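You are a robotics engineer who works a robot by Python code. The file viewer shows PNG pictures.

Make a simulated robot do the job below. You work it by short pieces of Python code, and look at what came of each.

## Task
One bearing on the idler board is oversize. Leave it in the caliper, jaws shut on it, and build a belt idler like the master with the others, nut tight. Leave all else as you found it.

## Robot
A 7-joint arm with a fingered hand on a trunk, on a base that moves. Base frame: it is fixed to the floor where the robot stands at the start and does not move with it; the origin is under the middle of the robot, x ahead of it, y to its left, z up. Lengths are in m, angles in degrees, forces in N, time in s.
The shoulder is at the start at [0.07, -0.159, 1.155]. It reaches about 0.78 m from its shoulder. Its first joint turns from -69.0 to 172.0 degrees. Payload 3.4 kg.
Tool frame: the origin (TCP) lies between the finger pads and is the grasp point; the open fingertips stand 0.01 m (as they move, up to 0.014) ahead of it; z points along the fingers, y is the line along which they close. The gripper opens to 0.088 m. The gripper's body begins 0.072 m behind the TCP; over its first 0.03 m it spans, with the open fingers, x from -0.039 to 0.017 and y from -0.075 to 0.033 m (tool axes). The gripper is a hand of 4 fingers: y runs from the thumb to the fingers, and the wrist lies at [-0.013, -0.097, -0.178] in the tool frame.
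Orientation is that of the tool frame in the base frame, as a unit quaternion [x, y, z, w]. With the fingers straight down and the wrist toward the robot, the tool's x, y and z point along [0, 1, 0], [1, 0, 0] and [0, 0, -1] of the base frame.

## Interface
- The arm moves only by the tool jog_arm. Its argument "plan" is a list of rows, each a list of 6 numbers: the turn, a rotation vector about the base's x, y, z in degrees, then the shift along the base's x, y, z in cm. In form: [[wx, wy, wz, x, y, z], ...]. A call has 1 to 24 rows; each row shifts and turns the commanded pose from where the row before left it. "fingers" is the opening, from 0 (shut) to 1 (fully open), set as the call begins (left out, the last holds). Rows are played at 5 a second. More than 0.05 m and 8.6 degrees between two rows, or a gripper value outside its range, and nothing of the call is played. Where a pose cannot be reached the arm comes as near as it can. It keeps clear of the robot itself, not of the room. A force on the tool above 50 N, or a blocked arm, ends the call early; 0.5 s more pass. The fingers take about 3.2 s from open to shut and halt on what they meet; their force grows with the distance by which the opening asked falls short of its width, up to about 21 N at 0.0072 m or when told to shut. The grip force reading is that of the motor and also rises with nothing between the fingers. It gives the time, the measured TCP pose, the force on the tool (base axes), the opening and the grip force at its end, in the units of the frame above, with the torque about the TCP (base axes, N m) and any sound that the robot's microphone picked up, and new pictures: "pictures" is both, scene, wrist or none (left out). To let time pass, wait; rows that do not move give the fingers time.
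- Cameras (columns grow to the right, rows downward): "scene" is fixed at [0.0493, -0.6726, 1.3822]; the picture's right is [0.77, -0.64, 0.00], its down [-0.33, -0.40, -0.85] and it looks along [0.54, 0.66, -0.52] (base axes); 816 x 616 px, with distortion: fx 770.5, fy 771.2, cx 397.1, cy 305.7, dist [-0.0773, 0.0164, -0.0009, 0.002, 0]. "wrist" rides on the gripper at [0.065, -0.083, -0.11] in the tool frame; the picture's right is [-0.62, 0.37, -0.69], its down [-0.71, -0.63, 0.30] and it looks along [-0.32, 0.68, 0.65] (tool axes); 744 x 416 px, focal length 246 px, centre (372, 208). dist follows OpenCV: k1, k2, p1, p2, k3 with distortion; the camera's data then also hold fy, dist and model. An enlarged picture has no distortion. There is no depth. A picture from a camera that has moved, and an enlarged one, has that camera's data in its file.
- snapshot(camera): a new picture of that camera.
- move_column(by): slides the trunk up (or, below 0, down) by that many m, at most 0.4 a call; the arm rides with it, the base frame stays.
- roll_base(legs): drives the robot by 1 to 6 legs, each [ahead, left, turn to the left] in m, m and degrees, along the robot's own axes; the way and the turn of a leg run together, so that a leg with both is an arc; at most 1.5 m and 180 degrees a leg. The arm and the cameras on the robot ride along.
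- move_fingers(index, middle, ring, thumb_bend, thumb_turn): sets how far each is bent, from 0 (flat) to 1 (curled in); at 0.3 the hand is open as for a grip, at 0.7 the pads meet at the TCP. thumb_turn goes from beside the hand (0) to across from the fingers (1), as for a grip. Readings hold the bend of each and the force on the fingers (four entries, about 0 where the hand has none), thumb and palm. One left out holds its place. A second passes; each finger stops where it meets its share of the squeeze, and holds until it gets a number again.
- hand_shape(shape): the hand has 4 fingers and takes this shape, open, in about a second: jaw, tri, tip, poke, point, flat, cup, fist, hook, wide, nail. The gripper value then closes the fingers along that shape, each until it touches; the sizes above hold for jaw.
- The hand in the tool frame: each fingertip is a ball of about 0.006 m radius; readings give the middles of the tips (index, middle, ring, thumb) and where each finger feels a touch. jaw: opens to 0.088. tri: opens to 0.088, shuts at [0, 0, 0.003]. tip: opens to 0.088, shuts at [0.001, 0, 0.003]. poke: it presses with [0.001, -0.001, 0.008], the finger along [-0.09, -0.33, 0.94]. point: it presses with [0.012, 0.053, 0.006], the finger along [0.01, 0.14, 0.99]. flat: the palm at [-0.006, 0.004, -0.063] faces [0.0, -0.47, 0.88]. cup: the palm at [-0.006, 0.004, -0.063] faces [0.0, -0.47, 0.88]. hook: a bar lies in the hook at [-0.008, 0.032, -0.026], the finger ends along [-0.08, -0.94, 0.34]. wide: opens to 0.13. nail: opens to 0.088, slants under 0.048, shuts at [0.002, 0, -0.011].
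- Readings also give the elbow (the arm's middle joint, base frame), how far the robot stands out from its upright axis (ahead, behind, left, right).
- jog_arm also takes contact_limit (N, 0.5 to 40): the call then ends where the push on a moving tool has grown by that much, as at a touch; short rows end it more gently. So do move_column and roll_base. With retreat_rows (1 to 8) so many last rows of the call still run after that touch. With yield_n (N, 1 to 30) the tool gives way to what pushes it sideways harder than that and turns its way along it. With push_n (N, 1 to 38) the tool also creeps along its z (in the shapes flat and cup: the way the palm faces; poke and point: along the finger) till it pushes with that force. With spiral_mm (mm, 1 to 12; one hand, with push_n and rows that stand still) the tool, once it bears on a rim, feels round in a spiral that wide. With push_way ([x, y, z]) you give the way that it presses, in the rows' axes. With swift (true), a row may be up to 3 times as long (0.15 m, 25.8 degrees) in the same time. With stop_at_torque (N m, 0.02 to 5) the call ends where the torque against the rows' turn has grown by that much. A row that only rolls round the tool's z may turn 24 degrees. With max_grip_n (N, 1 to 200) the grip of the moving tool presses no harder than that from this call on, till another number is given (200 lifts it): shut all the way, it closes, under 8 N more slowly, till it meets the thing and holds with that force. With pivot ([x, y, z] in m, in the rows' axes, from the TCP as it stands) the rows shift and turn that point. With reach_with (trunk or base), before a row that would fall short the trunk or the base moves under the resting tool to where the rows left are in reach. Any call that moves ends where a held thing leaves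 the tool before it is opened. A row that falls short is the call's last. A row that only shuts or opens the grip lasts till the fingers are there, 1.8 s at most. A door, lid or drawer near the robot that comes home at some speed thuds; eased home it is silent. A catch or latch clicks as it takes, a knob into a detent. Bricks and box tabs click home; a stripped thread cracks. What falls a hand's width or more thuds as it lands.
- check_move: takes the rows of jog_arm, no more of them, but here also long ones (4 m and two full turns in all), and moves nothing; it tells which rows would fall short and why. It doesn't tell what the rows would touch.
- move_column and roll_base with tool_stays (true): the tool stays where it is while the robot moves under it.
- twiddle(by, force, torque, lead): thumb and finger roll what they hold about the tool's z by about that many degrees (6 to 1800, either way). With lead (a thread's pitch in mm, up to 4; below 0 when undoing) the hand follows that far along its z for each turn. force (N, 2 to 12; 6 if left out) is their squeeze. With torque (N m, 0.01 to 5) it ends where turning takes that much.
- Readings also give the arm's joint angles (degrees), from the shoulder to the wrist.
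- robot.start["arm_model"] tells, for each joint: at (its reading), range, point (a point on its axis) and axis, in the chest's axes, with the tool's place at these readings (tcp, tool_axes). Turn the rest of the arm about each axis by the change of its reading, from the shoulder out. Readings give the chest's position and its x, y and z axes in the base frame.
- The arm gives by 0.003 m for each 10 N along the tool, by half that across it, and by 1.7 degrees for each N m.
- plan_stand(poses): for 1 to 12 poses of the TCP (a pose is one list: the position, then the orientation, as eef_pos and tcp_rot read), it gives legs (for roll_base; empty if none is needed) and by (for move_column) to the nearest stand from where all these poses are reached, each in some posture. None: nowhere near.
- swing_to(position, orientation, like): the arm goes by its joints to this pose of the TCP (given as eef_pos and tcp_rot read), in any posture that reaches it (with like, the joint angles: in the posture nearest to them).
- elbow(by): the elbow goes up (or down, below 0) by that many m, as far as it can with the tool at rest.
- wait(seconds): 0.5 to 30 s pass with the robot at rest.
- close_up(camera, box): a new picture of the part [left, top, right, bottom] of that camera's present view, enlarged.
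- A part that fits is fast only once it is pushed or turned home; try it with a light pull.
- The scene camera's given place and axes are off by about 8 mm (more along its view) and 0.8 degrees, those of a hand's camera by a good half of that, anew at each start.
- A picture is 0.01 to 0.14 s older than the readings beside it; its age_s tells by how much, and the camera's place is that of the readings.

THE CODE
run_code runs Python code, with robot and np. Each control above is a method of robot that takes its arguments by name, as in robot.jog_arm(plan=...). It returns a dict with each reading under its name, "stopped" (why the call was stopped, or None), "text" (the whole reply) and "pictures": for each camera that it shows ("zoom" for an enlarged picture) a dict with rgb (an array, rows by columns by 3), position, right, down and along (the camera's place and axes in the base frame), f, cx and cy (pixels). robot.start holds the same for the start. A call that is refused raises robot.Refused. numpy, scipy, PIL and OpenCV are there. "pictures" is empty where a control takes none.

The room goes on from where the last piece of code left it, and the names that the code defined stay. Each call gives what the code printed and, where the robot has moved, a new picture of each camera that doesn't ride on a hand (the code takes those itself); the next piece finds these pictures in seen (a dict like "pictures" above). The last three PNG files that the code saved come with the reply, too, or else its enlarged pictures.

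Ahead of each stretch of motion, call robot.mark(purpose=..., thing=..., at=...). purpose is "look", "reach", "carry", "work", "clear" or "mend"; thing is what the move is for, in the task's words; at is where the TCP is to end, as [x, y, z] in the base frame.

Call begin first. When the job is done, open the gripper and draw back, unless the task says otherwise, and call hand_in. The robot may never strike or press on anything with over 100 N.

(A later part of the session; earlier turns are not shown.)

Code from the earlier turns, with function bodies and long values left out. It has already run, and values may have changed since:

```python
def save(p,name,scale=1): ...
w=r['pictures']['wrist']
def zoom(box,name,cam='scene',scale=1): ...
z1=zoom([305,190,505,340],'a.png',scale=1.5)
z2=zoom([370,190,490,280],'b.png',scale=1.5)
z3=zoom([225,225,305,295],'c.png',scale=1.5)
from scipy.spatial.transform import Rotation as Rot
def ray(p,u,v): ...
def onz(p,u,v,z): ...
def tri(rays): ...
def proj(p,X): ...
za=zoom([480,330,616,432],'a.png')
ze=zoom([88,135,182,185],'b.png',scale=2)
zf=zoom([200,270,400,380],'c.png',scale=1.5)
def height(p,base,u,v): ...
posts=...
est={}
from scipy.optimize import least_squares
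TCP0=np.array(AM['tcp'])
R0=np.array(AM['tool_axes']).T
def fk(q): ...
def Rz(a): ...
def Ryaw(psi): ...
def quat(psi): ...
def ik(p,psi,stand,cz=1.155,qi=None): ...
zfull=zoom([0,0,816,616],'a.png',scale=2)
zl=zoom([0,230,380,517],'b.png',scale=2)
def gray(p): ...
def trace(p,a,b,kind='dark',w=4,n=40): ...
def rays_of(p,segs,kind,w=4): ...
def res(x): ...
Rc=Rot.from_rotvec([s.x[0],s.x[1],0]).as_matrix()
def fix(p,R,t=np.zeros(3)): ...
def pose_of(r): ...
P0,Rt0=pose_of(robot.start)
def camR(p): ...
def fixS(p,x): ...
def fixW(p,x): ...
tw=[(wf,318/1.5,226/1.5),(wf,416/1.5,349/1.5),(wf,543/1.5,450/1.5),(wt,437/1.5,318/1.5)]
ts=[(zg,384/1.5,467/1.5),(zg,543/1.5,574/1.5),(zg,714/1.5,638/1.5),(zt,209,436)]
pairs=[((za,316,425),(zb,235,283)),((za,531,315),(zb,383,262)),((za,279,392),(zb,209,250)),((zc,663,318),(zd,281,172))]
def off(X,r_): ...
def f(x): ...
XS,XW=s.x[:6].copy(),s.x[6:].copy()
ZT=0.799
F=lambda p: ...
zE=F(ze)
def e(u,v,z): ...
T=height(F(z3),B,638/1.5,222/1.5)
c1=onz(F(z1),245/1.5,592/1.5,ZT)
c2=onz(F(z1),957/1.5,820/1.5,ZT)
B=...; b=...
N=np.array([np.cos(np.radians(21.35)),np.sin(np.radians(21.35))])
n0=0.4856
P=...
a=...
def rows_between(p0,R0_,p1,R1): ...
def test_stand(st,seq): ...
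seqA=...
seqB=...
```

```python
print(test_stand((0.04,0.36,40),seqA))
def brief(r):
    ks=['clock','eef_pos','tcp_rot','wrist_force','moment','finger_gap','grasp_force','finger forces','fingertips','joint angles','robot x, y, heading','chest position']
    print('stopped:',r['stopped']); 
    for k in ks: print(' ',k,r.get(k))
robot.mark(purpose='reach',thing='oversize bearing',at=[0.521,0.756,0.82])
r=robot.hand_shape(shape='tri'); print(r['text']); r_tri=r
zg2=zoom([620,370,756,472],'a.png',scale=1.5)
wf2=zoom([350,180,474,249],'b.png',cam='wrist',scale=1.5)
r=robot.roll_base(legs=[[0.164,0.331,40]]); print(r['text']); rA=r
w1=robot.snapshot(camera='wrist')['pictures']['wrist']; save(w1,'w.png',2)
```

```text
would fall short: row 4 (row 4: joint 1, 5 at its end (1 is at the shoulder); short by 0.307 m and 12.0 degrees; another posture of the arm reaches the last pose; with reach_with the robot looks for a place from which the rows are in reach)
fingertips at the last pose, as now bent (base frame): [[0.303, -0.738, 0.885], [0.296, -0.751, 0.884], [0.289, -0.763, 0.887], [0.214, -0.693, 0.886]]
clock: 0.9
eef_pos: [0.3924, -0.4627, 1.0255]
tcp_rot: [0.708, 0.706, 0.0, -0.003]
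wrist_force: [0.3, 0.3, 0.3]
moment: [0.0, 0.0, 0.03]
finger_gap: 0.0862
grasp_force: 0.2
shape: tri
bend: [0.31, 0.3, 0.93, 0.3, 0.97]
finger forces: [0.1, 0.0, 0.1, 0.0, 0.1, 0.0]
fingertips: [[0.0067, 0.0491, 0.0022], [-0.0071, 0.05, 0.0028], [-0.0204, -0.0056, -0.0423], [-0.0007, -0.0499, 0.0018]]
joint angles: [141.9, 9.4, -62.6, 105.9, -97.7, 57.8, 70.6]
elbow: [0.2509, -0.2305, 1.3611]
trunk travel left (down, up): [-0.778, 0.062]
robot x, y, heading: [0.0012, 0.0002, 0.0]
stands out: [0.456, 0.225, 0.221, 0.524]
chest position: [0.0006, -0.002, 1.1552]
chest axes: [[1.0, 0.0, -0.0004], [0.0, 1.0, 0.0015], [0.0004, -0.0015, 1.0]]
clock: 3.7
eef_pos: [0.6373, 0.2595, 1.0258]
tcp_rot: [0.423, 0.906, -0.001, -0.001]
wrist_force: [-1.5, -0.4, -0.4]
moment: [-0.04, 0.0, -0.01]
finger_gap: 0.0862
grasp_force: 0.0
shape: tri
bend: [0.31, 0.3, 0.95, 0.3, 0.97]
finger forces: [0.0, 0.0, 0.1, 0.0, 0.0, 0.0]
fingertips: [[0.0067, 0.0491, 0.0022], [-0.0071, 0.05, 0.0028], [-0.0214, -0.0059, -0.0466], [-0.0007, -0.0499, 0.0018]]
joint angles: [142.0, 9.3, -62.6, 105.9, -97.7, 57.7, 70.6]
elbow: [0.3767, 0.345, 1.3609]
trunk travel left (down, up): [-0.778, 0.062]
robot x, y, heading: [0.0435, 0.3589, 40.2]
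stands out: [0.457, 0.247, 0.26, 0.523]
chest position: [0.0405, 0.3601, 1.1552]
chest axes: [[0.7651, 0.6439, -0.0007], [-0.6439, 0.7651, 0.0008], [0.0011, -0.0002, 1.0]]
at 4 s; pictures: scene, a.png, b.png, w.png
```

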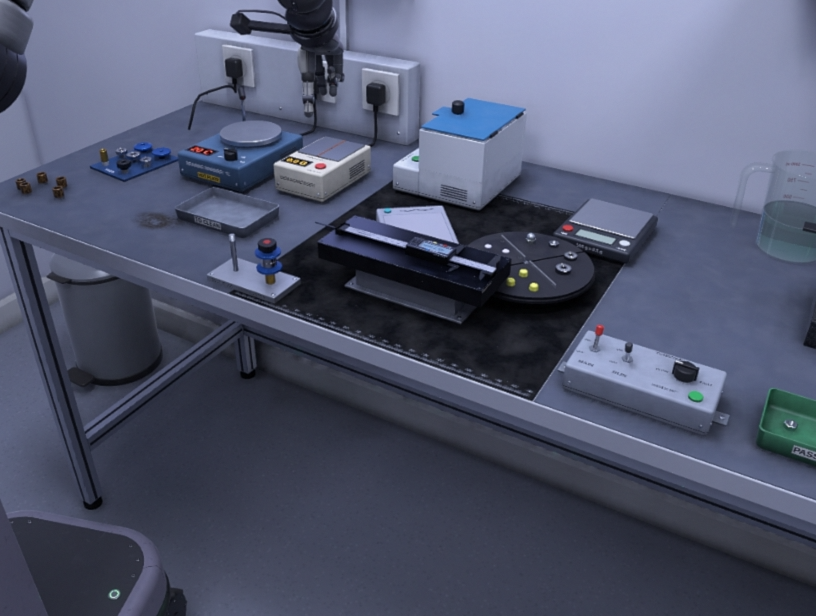

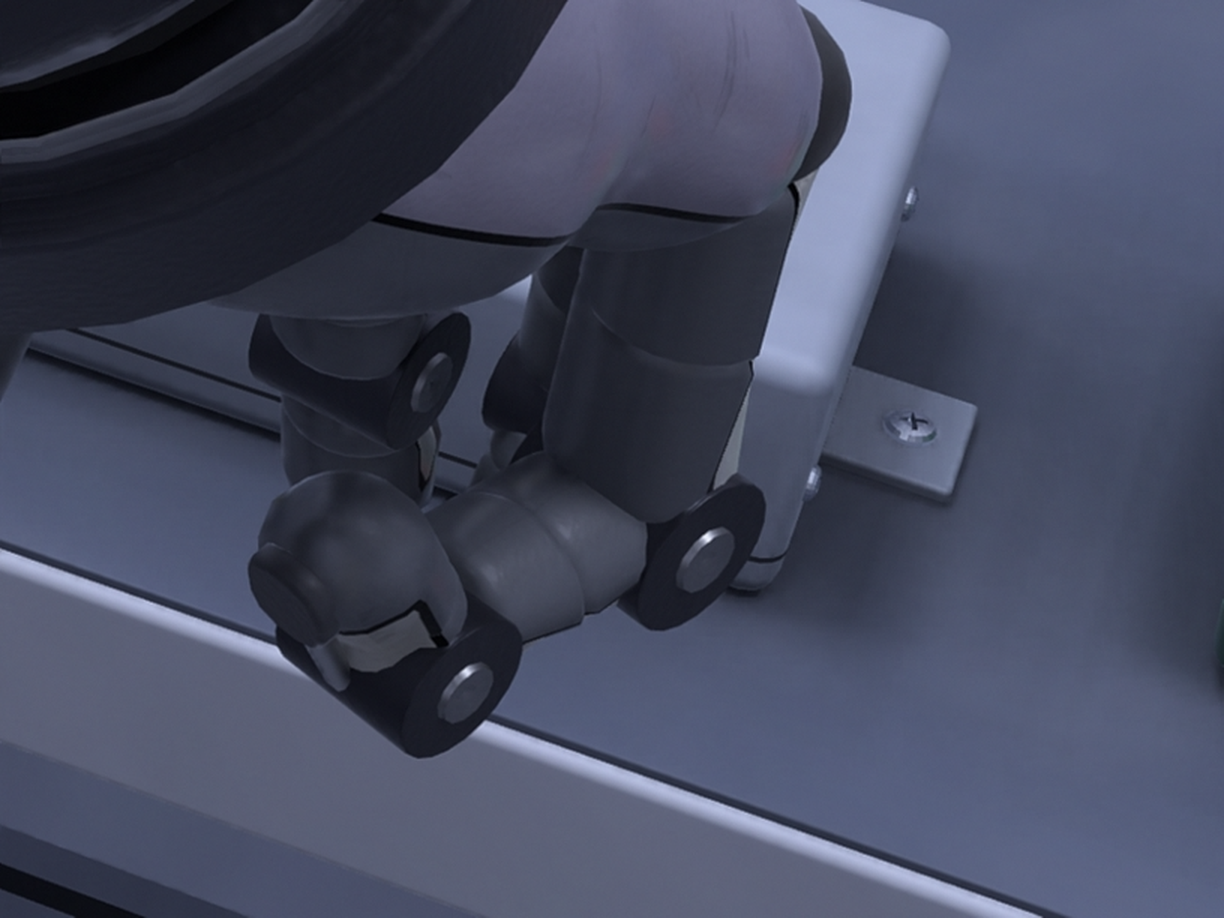

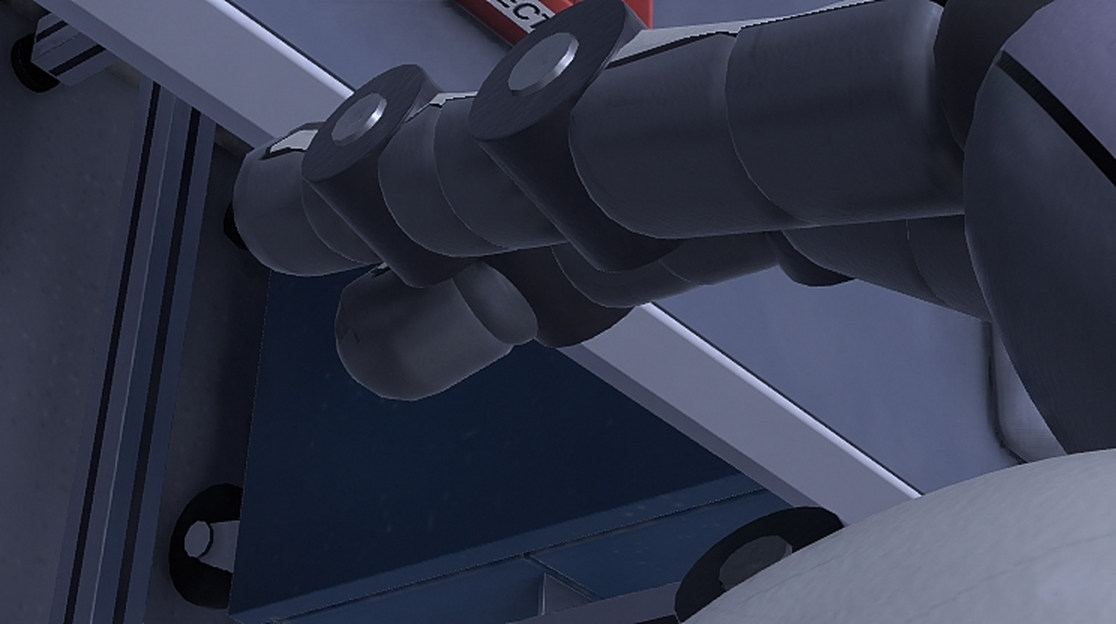

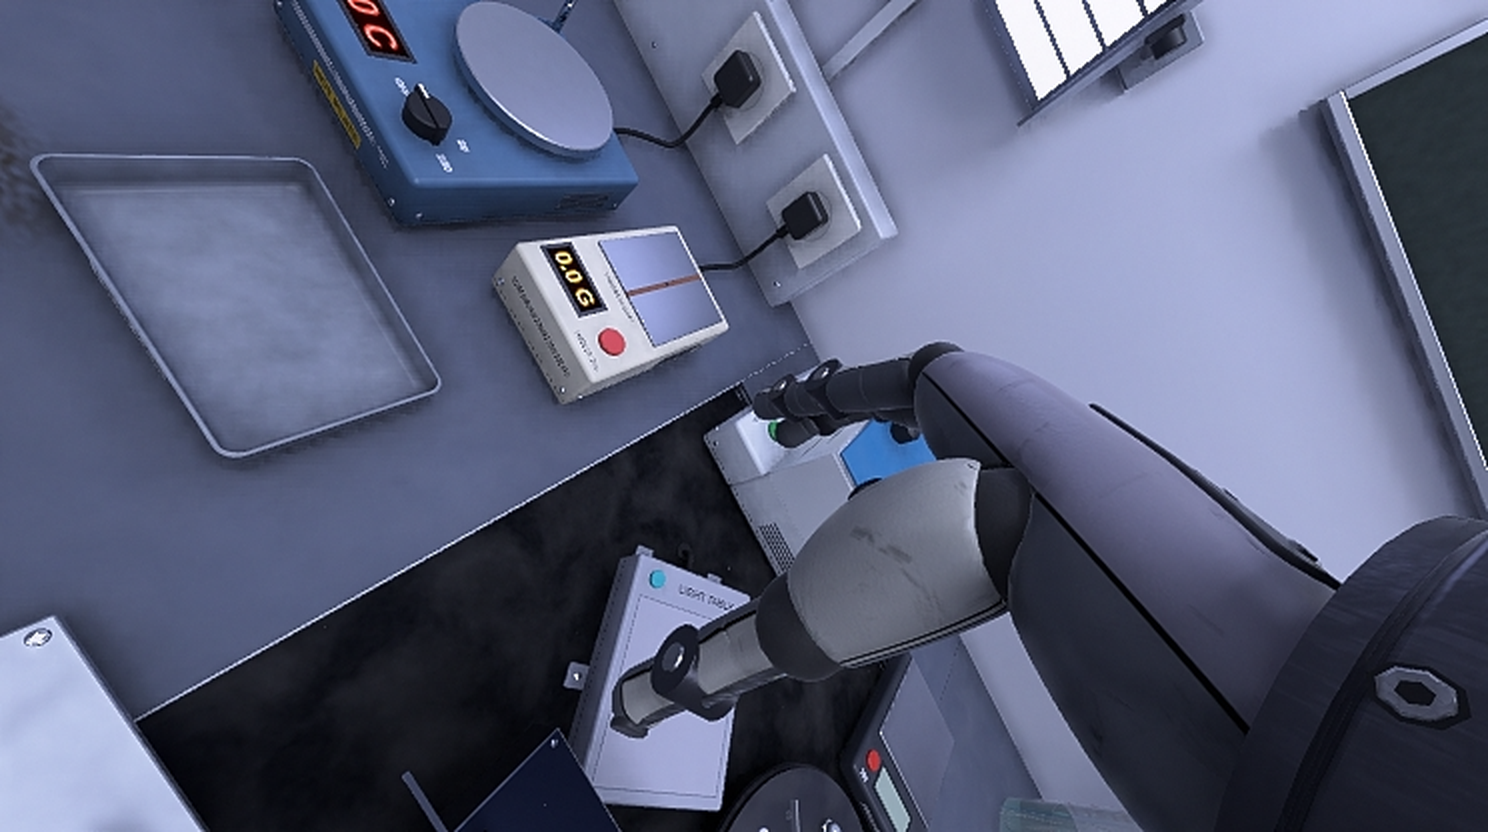

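```python
S1=seen['scene']
def bright(p,name,scale=1.5,g=0.55):
    a=(np.asarray(p['rgb'])/255.)**g*255; save({'rgb':a},name,scale)
zj=zoom([400,205,536,307],'a.png'); bright(zj,'a.png',2)
zh=zoom([255,35,391,137],'b.png',scale=1.5)
zk=zoom([265,115,401,217],'c.png',scale=1.5)
REF={}
for i in range(4):
    for j in range(3):
        REF[i,j]=robot.close_up(camera='scene',box=[i*204,20+j*153,(i+1)*204,20+(j+1)*153])['pictures']['zoom']
```

```text
at 4 s; pictures: a.png, b.png, c.png
```

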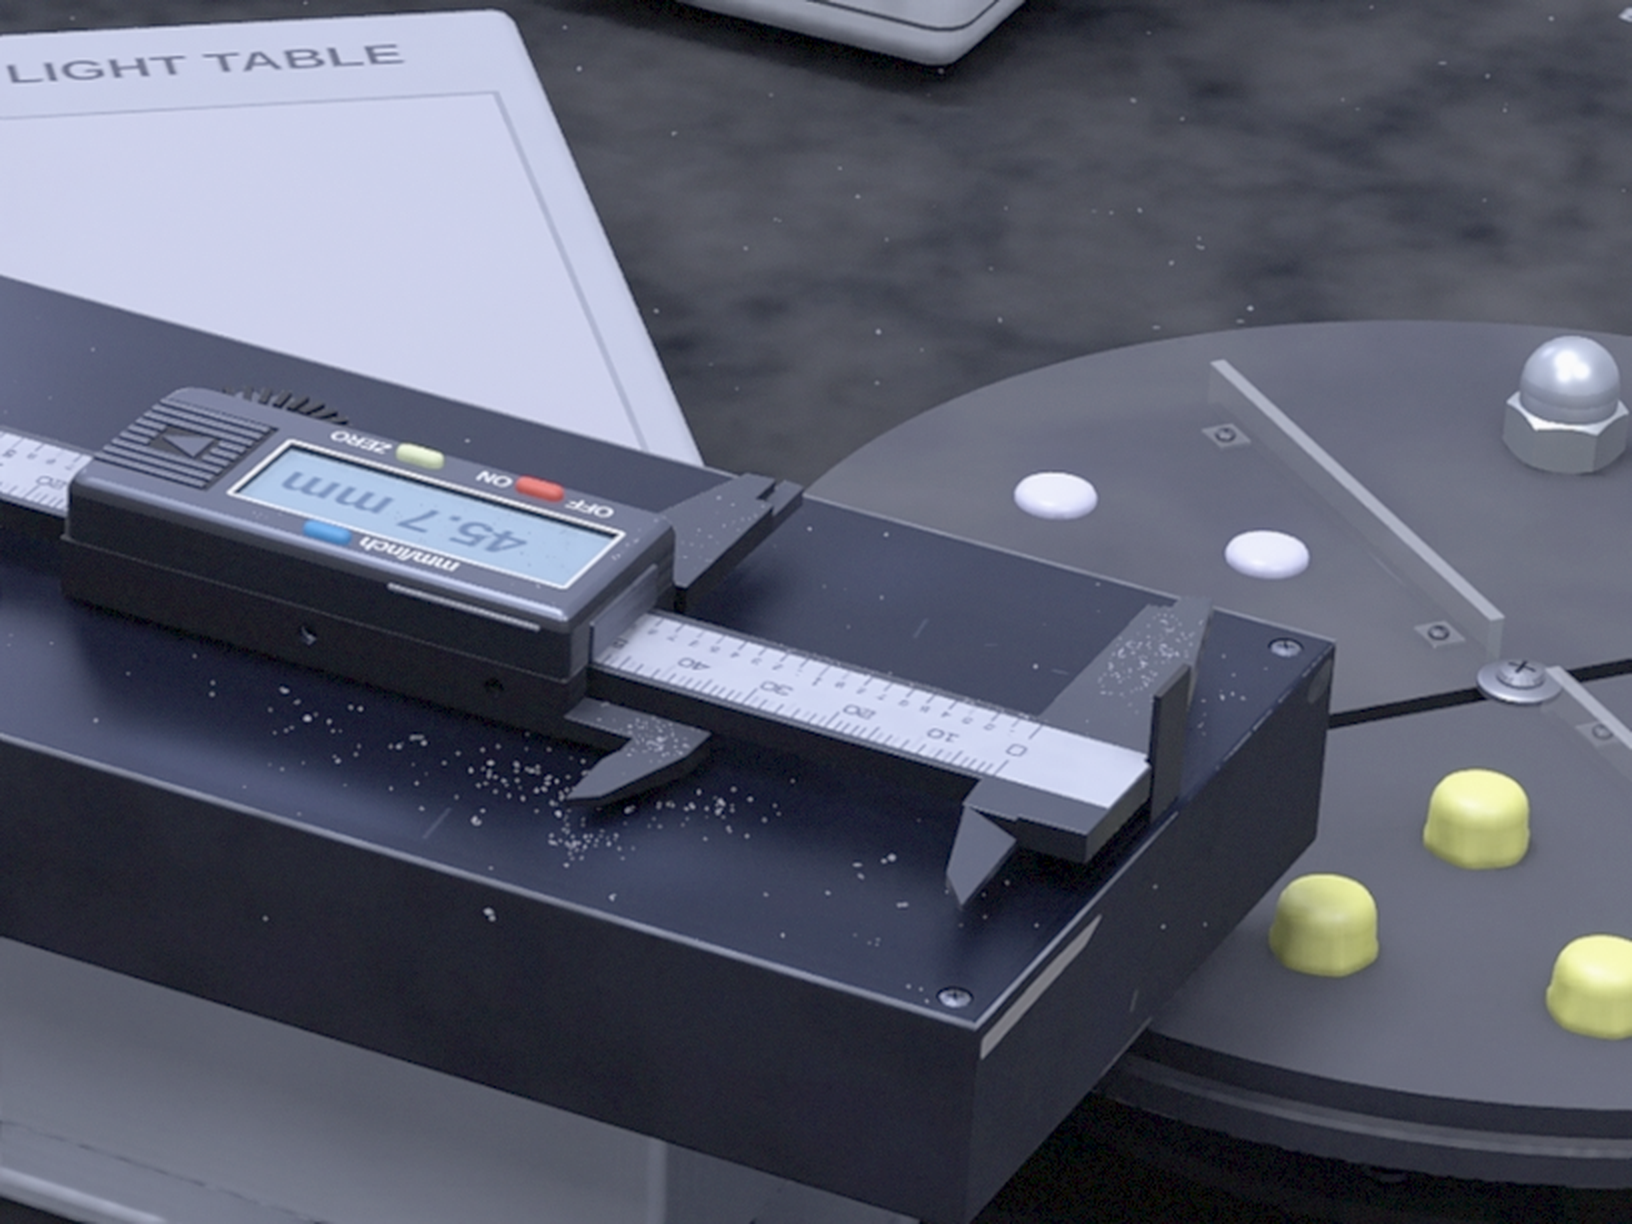

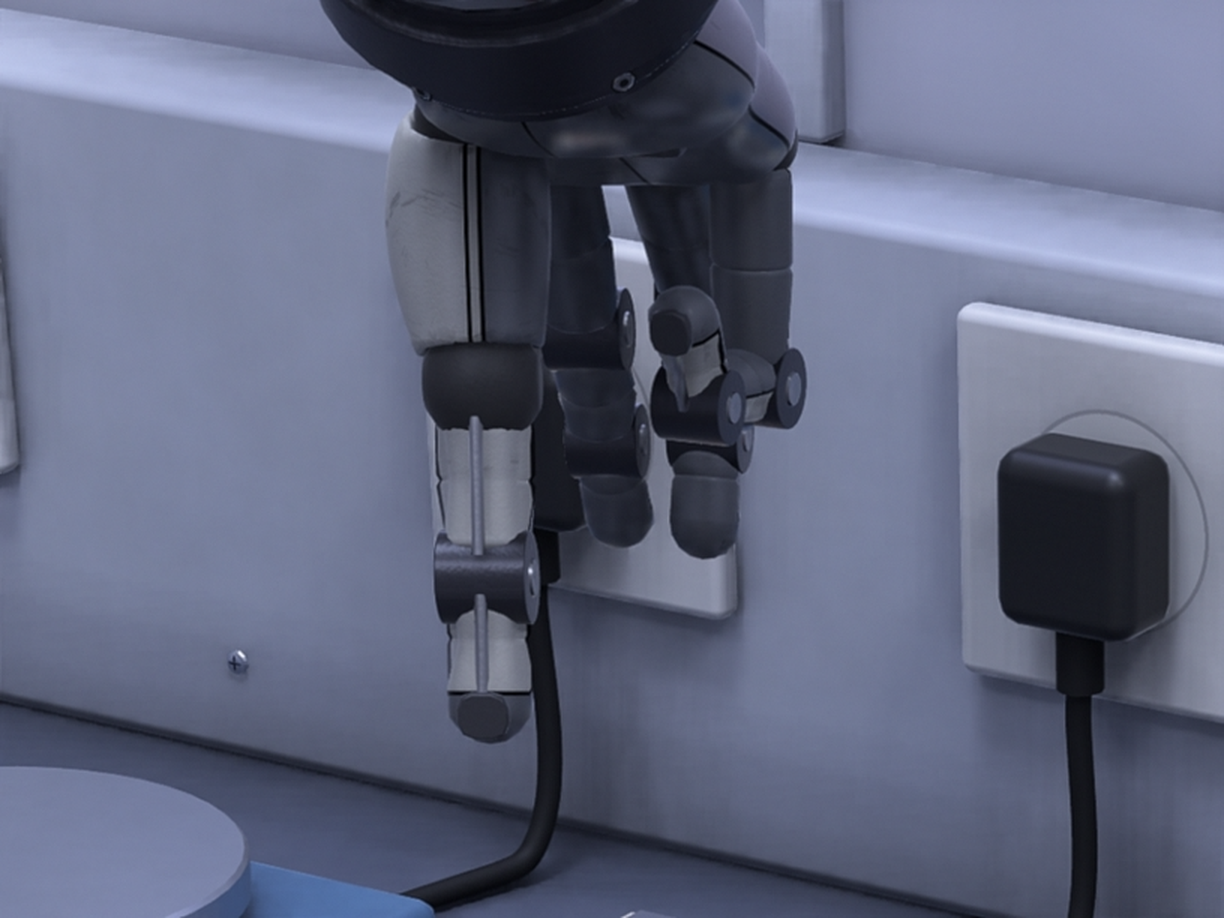

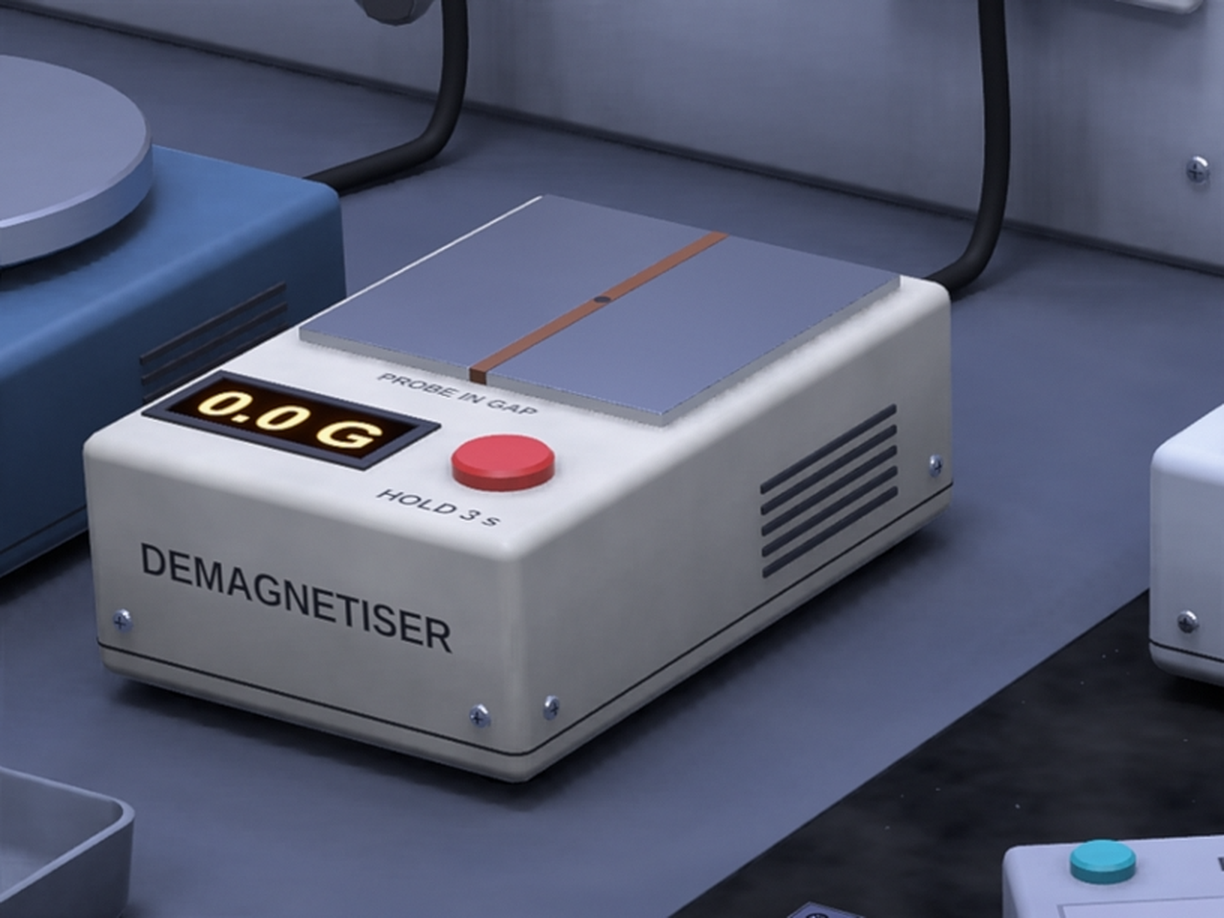

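```python
def wz(cx,cy,wd=124):
    h=wd*416/744; l=min(max(cx-wd/2,0),744-wd); t=min(max(cy-h/2,0),416-h)
    return robot.close_up(camera='wrist',box=[l,t,l+wd,t+h])['pictures']['zoom']
def sz(cx,cy,wd=136):
    h=wd*0.75; l=min(max(cx-wd/2,0),816-wd); t=min(max(cy-h/2,0),616-h)
    return robot.close_up(camera='scene',box=[l,t,l+wd,t+h])['pictures']['zoom']
def mosaic(ps,name,cols=2,g=0.8):
    H=max(p['rgb'].shape[0] for p in ps);W=max(p['rgb'].shape[1] for p in ps);rows=(len(ps)+cols-1)//cols
    M=np.zeros((rows*H,cols*W,3))
    for i,p in enumerate(ps):
        a=np.asarray(p['rgb']);M[i//cols*H:i//cols*H+a.shape[0],i%cols*W:i%cols*W+a.shape[1]]=a
    save({'rgb':(M/255)**g*255},name)
A=[wz(305,168),wz(350,140),wz(300,380),wz(330,310),wz(30,320),wz(430,380)]
mosaic(A,'a.png')
zm=sz(350,220); zn=sz(570,250); zo=sz(250,265)
mosaic([zm,zn],'b.png')
```

```text
at 4 s; pictures: a.png, b.png
```

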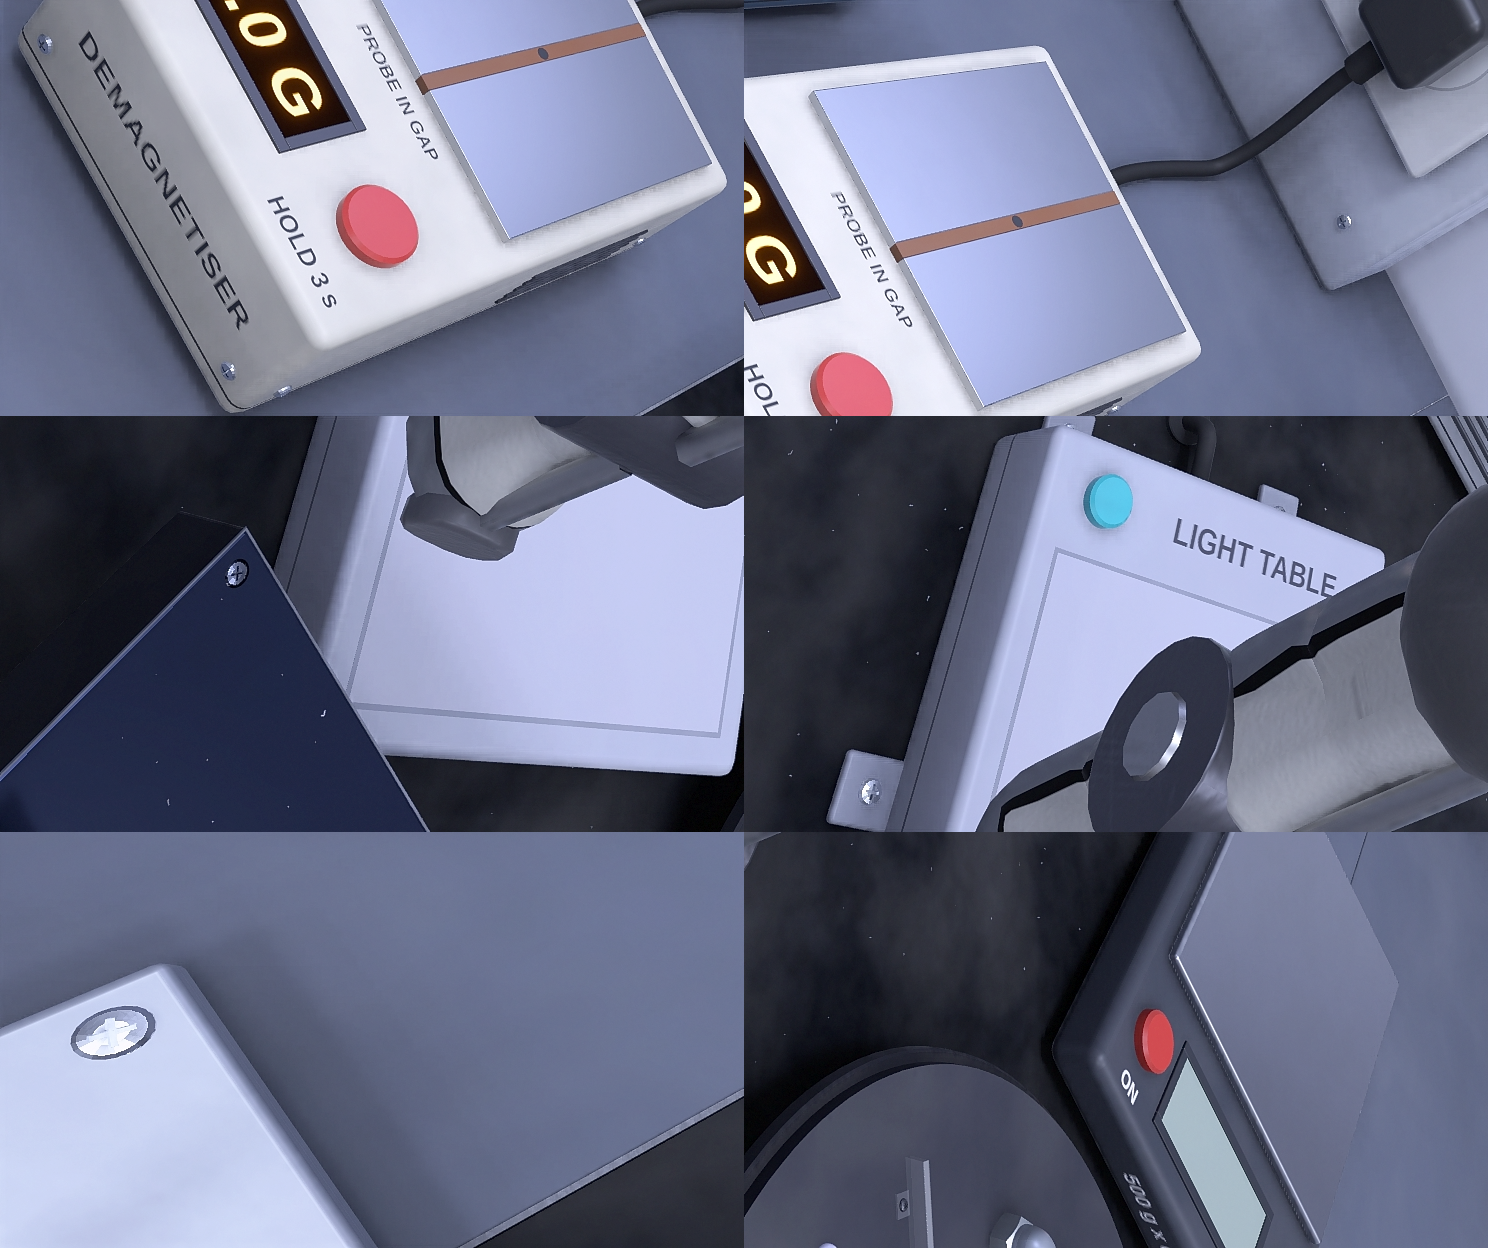

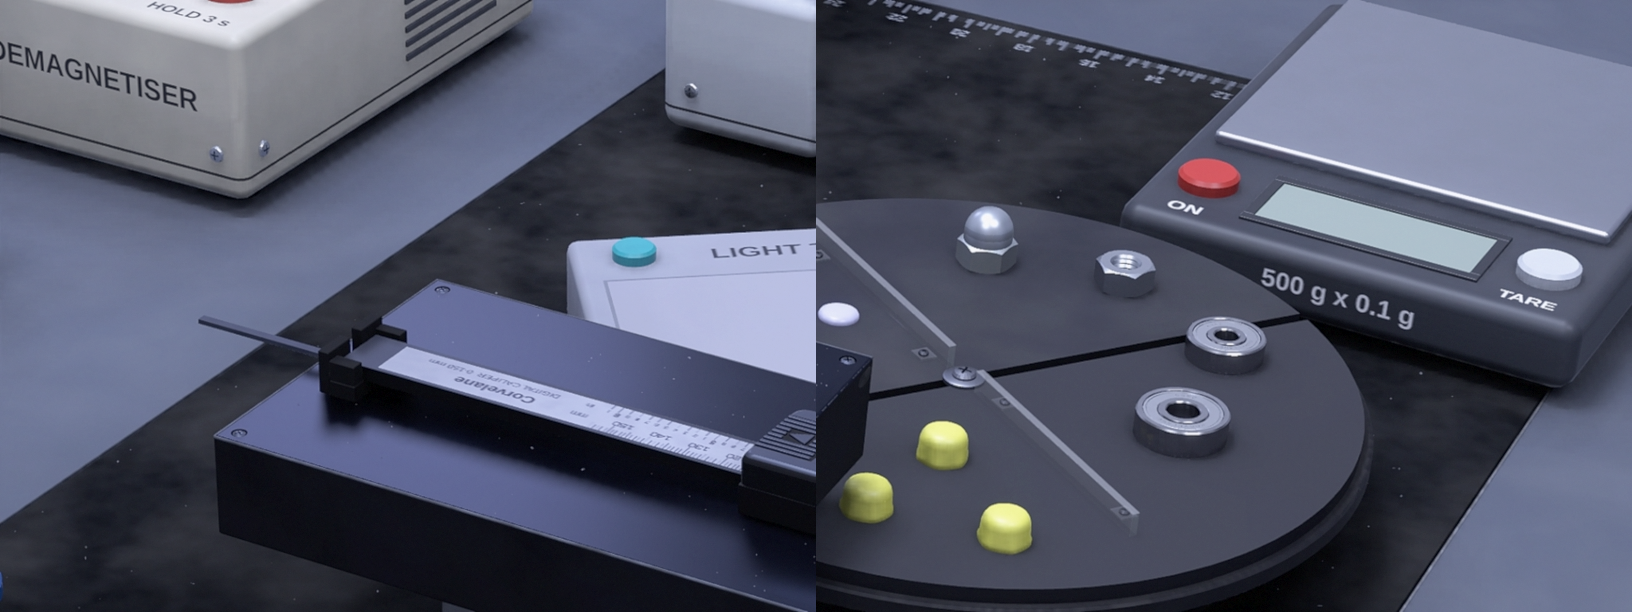

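```python
def cam_in_tool(r,p):
    P,R=pose_of(r); return R.T@(p['position']-P),R.T@camR(p)
for r_,p_ in [(robot.start,w),(r_tri,wf2),(rA,w1)]:
    t_,R_=cam_in_tool(r_,p_); print(t_,np.degrees(Rot.from_matrix(R_).as_rotvec()))
print(repr(w1['position'].tolist()),w1['along'].tolist())
OBS={}
def ob(name,cam,p,u,v): OBS.setdefault(name,[]).append((cam,{k:p[k] for k in p if k!='rgb'},u,v))
for i,(a,b) in enumerate(pairs): ob(f'p{i}','s',*a); ob(f'p{i}','w',*b)
def mo(name,ps,u,v,cam='w',cols=2):
    H,W=ps[0]['rgb'].shape[:2]; i=int(v//H)*cols+int(u//W); ob(name,cam,ps[i],u%W,v%H)
mo('dot',A,543.5,53.5); ob('dot','s',zk,602/1.5,299/1.5)
mo('dscr1',A,45,43); ob('dscr1','s',zk,121/1.5,620/1.5)
mo('dscr2',A,228,371); ob('dscr2','s',zk,479/1.5,716/1.5)
mo('dc1',A,1046,62); ob('dc1','s',zk,545/1.5,195/1.5)
mo('dc2',A,1185,331); ob('dc2','s',zk,900/1.5,275/1.5)
mo('wscr',A,1343,222); ob('wscr','s',zk,1197/1.5,169/1.5)
mo('calscr',A,237.5,573); ob('calscr','s',zm,442.5,289.5)
mo('teal',A,1111,501); ob('teal','s',zm,634,247.5)
mo('lt',A,1057,550); ob('lt','s',zm,605,281)
mo('red',A,1158,1041); ob('red','s',zn,1209-816,172)
mo('tscr',A,903,1205); ob('tscr','s',zj,1226/2,434/2)
TIPS=[]
def tip(r,i,cam,p,u,v): TIPS.append((pose_of(r),np.array(r['fingertips'][i]),cam,{k:p[k] for k in p if k!='rgb'},u,v))
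for i in range(4): tip(robot.start,i,'w',*tw[i]); tip(robot.start,i,'s',*ts[i])
tip(r_tri,0,'w',wf2,303/1.5,207/1.5);tip(r_tri,1,'w',wf2,402/1.5,334/1.5)
tip(rA,0,'s',zh,619/1.5,513/1.5);tip(rA,1,'s',zh,704/1.5,524/1.5);tip(rA,3,'s',zh,489/1.5,702/1.5);tip(rA,2,'s',zh,684/1.5,321/1.5)
def rayc(cam,p,u,v,x=None):
    xs,xw=(XS,XW) if x is None else (x[:6],x[6:12])
    return ray(fixS(p,xs) if cam=='s' else fixW(p,xw),u,v)
def f(x):
    xs,xw=x[:6],x[6:12];o=[]
    for (P,R),ft,cam,p,u,v in TIPS: o+=list(off(P+R@ft,rayc(cam,p,u,v,x))/(0.0005 if cam=='w' else 0.001))
    for k,l in OBS.items():
        if len(l)<2: continue
        rs=[rayc(*a,x) for a in l];X,_=tri(rs)
        for r_ in rs: o+=list(off(X,r_)/0.0004)
    up=Rot.from_rotvec(xs[:3]).as_matrix()@Rc.T@[0,0,1];o+=list(up[:2]/0.001)
    o+=list(xs[:3]/0.02)+list(xs[3:]/0.012)+list(xw[:3]/0.009)+list(xw[3:]/0.006)
    return np.array(o)
def calib(verbose=True):
    global XS,XW
    s=least_squares(f,np.r_[XS,XW]);XS,XW=s.x[:6].copy(),s.x[6:12].copy()
    print(np.degrees(XS[:3]),XS[3:],np.degrees(XW[:3]),XW[3:],'cost',s.cost)
    if verbose:
        for k,l in OBS.items():
            if len(l)>1: X,e_=tri([rayc(*a) for a in l]);print(k,X,np.round(np.array(e_)*1000,2))
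        for (P,R),ft,cam,p,u,v in TIPS: print(cam,(off(P+R@ft,rayc(cam,p,u,v))*1000).round(1),end='; ')
calib()
```

```text
[ 0.0663 -0.0827 -0.1121] [-44.8549  43.7463 128.2398]
[ 0.0665 -0.083  -0.1119] [-45.0284  43.8557 128.1499]
[ 0.0653 -0.0829 -0.1114] [-44.9995  43.8403 128.3553]
[0.5321, 0.2564, 1.1375] [0.7312, 0.1914, -0.6547]
[-1.5248  0.6504  0.731 ] [-0.0026  0.0211 -0.0064] [ 0.0363 -0.1533 -0.0868] [-0.0015 -0.0019  0.0074] cost 11.92003280492842
p0 [ 0.6118 -0.2108  0.7924] [0.06 0.06]
p1 [ 0.6566 -0.2252  0.8071] [0.21 0.21]
p2 [ 0.6139 -0.1988  0.7918] [0.24 0.24]
p3 [ 0.8    -0.4311  0.8053] [0.05 0.05]
dot [0.7886 0.4544 0.8583] [0.04 0.04]
dscr1 [0.6725 0.4559 0.8187] [0.14 0.14]
dscr2 [0.7034 0.3754 0.8185] [0.11 0.11]
dc1 [0.8134 0.511  0.8581] [0.24 0.24]
dc2 [0.8454 0.4295 0.8574] [0.17 0.17]
wscr [0.9903 0.5114 0.8236] [0.17 0.17]
calscr [0.6413 0.1786 0.8711] [0.2 0.2]
teal [0.7429 0.2319 0.8319] [0.02 0.02]
lt [0.7279 0.2251 0.8292] [0.16 0.16]
red [0.9365 0.0199 0.8257] [0.14 0.14]
tscr [0.8141 0.044  0.8312] [0.02 0.02]
w [ 0.1 -0.   0.1]; s [ 0.  -0.1 -0.1]; w [0.4 0.1 0.4]; s [ 0.6 -0.3  0.5]; w [-0.4  0.2 -0.6]; s [-0.5  0.3 -0.4]; w [ 0.5 -0.3  0.3]; s [ 0.1 -0.6 -0.3]; w [-0.4 -0.5 -0.2]; w [0.1 0.1 0.1]; s [-0.4  0.3 -0.1]; s [-0.9  0.8  0.4]; s [-0.3  0.1 -0.2]; s [-0.7  0.4 -0.2];
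at 4 s; pictures: none, as the robot has not moved
```

```python
print(w['position'],wf2['position'],np.degrees(Rot.from_matrix(camR(wf2)@camR(w).T).as_rotvec()))
F=lambda p:fixS(p,XS)
zE=F(ze)
for ZT in (0.80,0.804):
  for k,(b,t,wd) in posts.items():
    B=e(*b,ZT+0.005); T=height(zE,B,t[0]/2,t[1]/2); print(ZT,k,T); est[k]=T
zJ=F(zj)
def j(u,v,z): return onz(zJ,u/2,v/2,z)
print('plate',j(975,1026,0.870),j(1335,641,0.870),onz(F(zm),214,437,0.87),onz(F(zm),438,279,0.87))
for z in (0.874,0.877,0.88): print(z,'fixed jaw root',j(1037,716,z),'tip',j(1180,597,z),'slider root',j(677,588,z),'tip',j(802,486,z), 'scale',np.linalg.norm(onz(F(z2),105/1.5,512/1.5,z)-onz(F(z2),1135/1.5,808/1.5,z)))
```

```text
[ 0.3101 -0.3963  1.1377] [ 0.3101 -0.3964  1.138 ] [0.0576 0.0274 0.0032]
0.8 spacer [0.4744 0.77   0.8345]
0.8 nut [0.4897 0.7095 0.8267]
0.8 b1 [0.5153 0.7873 0.8196]
0.8 big [0.5251 0.7499 0.8204]
0.8 b2 [0.5346 0.7117 0.8194]
0.8 f1 [0.5604 0.7888 0.8195]
0.8 f2 [0.5754 0.7329 0.819 ]
0.804 spacer [0.4714 0.7601 0.8383]
0.804 nut [0.4865 0.7    0.8306]
0.804 b1 [0.512  0.7773 0.8235]
0.804 big [0.5217 0.7401 0.8243]
0.804 b2 [0.5312 0.7021 0.8233]
0.804 f1 [0.5568 0.7787 0.8234]
0.804 f2 [0.5717 0.7232 0.8229]
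plate [ 0.6449 -0.0821  0.87  ] [ 0.7339 -0.0479  0.87  ] [0.5553 0.1511 0.87  ] [0.6449 0.1858 0.87  ]
0.874 fixed jaw root [ 0.6906 -0.0442  0.874 ] tip [ 0.722  -0.0349  0.874 ] slider root [0.679  0.0013 0.874 ] tip [0.7065 0.0102 0.874 ] scale 0.1538010549787301
0.877 fixed jaw root [ 0.6867 -0.0479  0.877 ] tip [ 0.718  -0.0386  0.877 ] slider root [ 0.6752 -0.0026  0.877 ] tip [0.7025 0.0063 0.877 ] scale 0.15288160571559253
0.88 fixed jaw root [ 0.6829 -0.0515  0.88  ] tip [ 0.7139 -0.0423  0.88  ] slider root [ 0.6714 -0.0065  0.88  ] tip [0.6986 0.0023 0.88  ] scale 0.15196215645245506
at 4 s; pictures: none, as the robot has not moved
```

```python
CA=np.array(robot.start['chest axes']).T
Rtrue0=CA@R0; Ptrue0=np.array(robot.start['chest position'])+CA@TCP0
U,_,Vt=np.linalg.svd(Rtrue0.T@camR(w)); RCT=U@Vt; print(Rtrue0.T@(w['position']-Ptrue0)); TCT=np.array([0.065,-0.0827,-0.110])
def pose_cam(p):
    U,_,Vt=np.linalg.svd(camR(p)@RCT.T);R=U@Vt; return np.array(p['position'])-R@TCT,R
TIPS.clear()
def tip(r,wp,i,cam,p,u,v): TIPS.append((pose_cam(wp),np.array(r['fingertips'][i]),cam,{k:p[k] for k in p if k!='rgb'},u,v))
for i in range(4): tip(robot.start,w,i,'w',*tw[i]); tip(robot.start,w,i,'s',*ts[i])
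tip(r_tri,wf2,0,'w',wf2,303/1.5,207/1.5);tip(r_tri,wf2,1,'w',wf2,402/1.5,334/1.5)
tip(rA,w1,0,'s',zh,619/1.5,513/1.5);tip(rA,w1,1,'s',zh,704/1.5,524/1.5);tip(rA,w1,3,'s',zh,489/1.5,702/1.5);tip(rA,w1,2,'s',zh,684/1.5,321/1.5)
calib()
def now():
    global WP
    WP=robot.snapshot(camera='wrist')['pictures']['wrist']; return pose_cam(WP)
def yaw_of(R): return np.degrees(np.arctan2(R[1,1],R[0,1]))
def path_rows(wps,start=None,vmax=0.042,amax=7.5,rad=0.03,ease=True):
    """wps: list of (pos, yaw). Rounded polyline, eased at both ends."""
    p,R=now() if start is None else start
    y0=yaw_of(R);tilt=Rot.from_matrix(R@Ryaw(y0).T).as_rotvec()
    k=vmax/amax
    Q=[np.r_[p,y0*k]]+[np.r_[np.array(a,float),b*k] for a,b in wps]
    pts=[Q[0]]
    for i in range(1,len(Q)-1):
        a,b,c=Q[i-1],Q[i],Q[i+1];la,lc=np.linalg.norm(a-b),np.linalg.norm(c-b)
        rr=rad[i-1] if hasattr(rad,'__len__') else rad
        A_=b+(a-b)/la*min(rr,la/2);C_=b+(c-b)/lc*min(rr,lc/2)
        pts+=[(1-t)**2*A_+2*t*(1-t)*b+t*t*C_ for t in np.linspace(0,1,9)]
    pts=np.array(pts+[Q[-1]]);s=np.r_[0,np.cumsum(np.linalg.norm(np.diff(pts,axis=0),axis=1))]
    n=1
    while True:
        wt_=np.array([min(1,(i+1)/3,(n-i)/3) if ease else 1 for i in range(n)])
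        if s[-1]/wt_.sum()<=vmax: break
        n+=1
    ss=np.cumsum(wt_)/wt_.sum()*s[-1];rows=[]
    for v in ss:
        q=np.array([np.interp(v,s,pts[:,i]) for i in range(4)])
        Rn=Rot.from_rotvec(tilt*(1-v/s[-1])).as_matrix()@Ryaw(q[3]/k)
        rows.append([float(x) for x in rows_between(p,R,q[:3],Rn)]);p,R=q[:3],Rn
    return rows
def check(seq,start=None):
    p,R=now();rows=[]
    for X,a in seq:
        rows.append([float(v) for v in rows_between(p,R,X,Ryaw(a))]);p,R=np.array(X),Ryaw(a)
    return robot.check_move(plan=rows)['text']
print(now())
for a in (30,40,50):
  print(a,check([([0.53,0.66,0.93],a),([0.523,0.745,0.88],a),([0.523,0.745,0.825],a),([0.523,0.745,0.88],a),([0.56,0.55,0.95],a-5),([0.69,0.03,0.95],12),([0.705,-0.018,0.92],12),([0.705,-0.018,0.88],12)]))
```

```text
[ 0.065  -0.0821 -0.1102]
[-1.5231  0.6464  0.7873] [-0.0009  0.0226 -0.0051] [ 0.0386 -0.1535 -0.1265] [-0.0005 -0.0038  0.0062] cost 9.688617144994971
p0 [ 0.6104 -0.211   0.7965] [0.02 0.02]
p1 [ 0.6549 -0.2253  0.8113] [0.21 0.21]
p2 [ 0.6124 -0.1991  0.796 ] [0.2 0.2]
p3 [ 0.7986 -0.4298  0.8088] [0. 0.]
dot [0.7888 0.456  0.8599] [0.01 0.01]
dscr1 [0.6726 0.4572 0.8204] [0. 0.]
dscr2 [0.7035 0.3767 0.8203] [0.02 0.02]
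dc1 [0.8136 0.5126 0.8597] [0.22 0.22]
dc2 [0.8456 0.431  0.8592] [0.15 0.15]
wscr [0.9901 0.5129 0.8254] [0.1 0.1]
calscr [0.6415 0.1798 0.873 ] [0.11 0.11]
teal [0.743  0.2331 0.8338] [0.05 0.05]
lt [0.728  0.2263 0.8311] [0.12 0.12]
red [0.9364 0.0213 0.8279] [0.03 0.03]
tscr [0.8141 0.0452 0.8333] [0.03 0.03]
w [0.1 0.1 0. ]; s [-0.   0.1 -0. ]; w [0.4 0.2 0.4]; s [ 0.6 -0.1  0.6]; w [-0.3  0.2 -0.6]; s [-0.4  0.4 -0.3]; w [ 0.1 -0.4  0.2]; s [-0.2 -0.5 -0.4]; w [-0.3 -0.4 -0.1]; w [0.2 0.1 0.2]; s [-0.  -0.  -0.1]; s [-0.5  0.5  0.5]; s [-0.  -0.2 -0.5]; s [-0.4  0.2 -0.2]; (array([0.6374, 0.2596, 1.0276]), array([[-0.642 ,  0.7667,  0.0013],
       [ 0.7667,  0.642 , -0.0005],
       [-0.0012,  0.0007, -1.    ]]))
30 would fall short: row 1, 6 (row 1: the arm would meet the robot's body; short by 0.044 m and 1.0 degrees; another posture of the arm reaches the last pose; with reach_with the robot looks for a place from which the rows are in reach)
fingertips at the last pose, as now bent (base frame): [[0.751, -0.001, 0.878], [0.755, -0.015, 0.877], [0.703, -0.04, 0.926], [0.656, -0.029, 0.879]]
40 every row is in reach
fingertips at the last pose, as now bent (base frame): [[0.751, -0.001, 0.878], [0.755, -0.015, 0.877], [0.703, -0.04, 0.926], [0.656, -0.029, 0.879]]
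50 every row is in reach
fingertips at the last pose, as now bent (base frame): [[0.751, -0.001, 0.878], [0.755, -0.015, 0.877], [0.703, -0.04, 0.926], [0.656, -0.029, 0.879]]
at 4 s; pictures: scene
```

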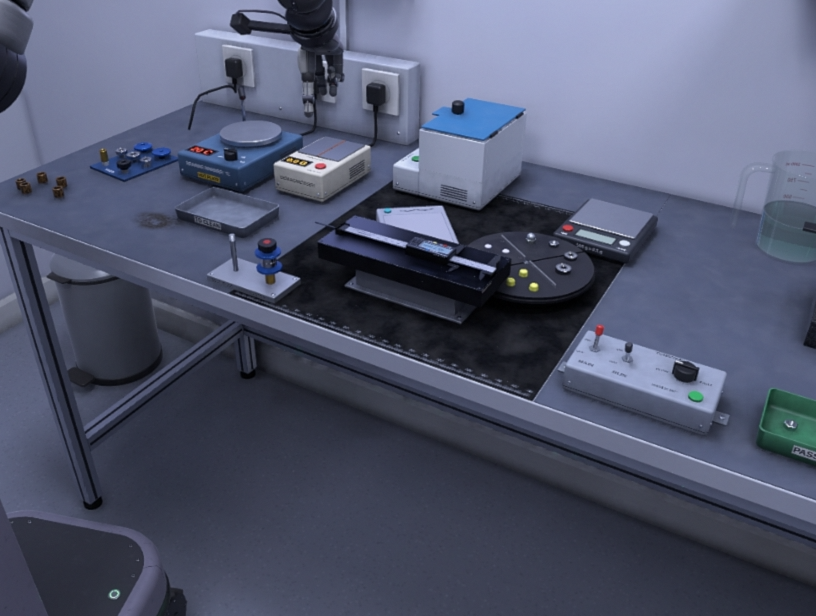

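```python
def go(wps,fingers=None,chk=True,**kw):
    pk={k:kw.pop(k) for k in ('vmax','amax','rad','ease') if k in kw}
    rows=path_rows(wps,**pk)
    assert len(rows)<=24,len(rows)
    if chk:
        t=robot.check_move(plan=rows)['text']
        if not t.startswith('every'): print(t); raise RuntimeError('reach')
    if fingers is not None: kw['fingers']=fingers
    r=robot.jog_arm(plan=rows,**kw); brief(r)
    p,R=now(); print(len(rows),'rows; cam-derived',p,'yaw',round(yaw_of(R),2),'z axis',R[:,2],'err mm',((p-np.array(wps[-1][0]))*1000).round(1))
    return r
robot.mark(purpose='reach',thing='oversize bearing',at=[0.523,0.745,0.824])
r=go([([0.53,0.67,0.93],42),([0.523,0.745,0.872],42)],fingers=0.41,rad=0.05); r2=r; w2=WP
save(w2,'w.png',2)
zs=sz(140,140); save(zs,'a.png',1.5)
```

```text
stopped: None
  clock 7.9
  eef_pos [0.5229, 0.7453, 0.8727]
  tcp_rot [0.405, 0.914, 0.0, -0.002]
  wrist_force [1.1, 0.4, -0.3]
  moment [-0.01, 0.01, 0.01]
  finger_gap 0.0357
  grasp_force 0.0
  finger forces [0.1, 0.0, 0.0, 0.0, 0.1, 0.1]
  fingertips [[0.007, 0.0242, 0.0026], [-0.0072, 0.0234, 0.0026], [-0.0214, -0.0059, -0.0466], [0.0002, -0.0247, 0.0033]]
  joint angles [118.5, -14.4, 6.7, 78.4, -67.4, -7.9, 78.9]
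  robot x, y, heading [0.0435, 0.3591, 40.2]
  chest position [0.0417, 0.3601, 1.1554]
15 rows; cam-derived [0.5221 0.7438 0.8729] yaw 42.03 z axis [-0.0018  0.001  -1.    ] err mm [-0.9 -1.2  0.9]
at 8 s; pictures: scene, w.png, a.png
```

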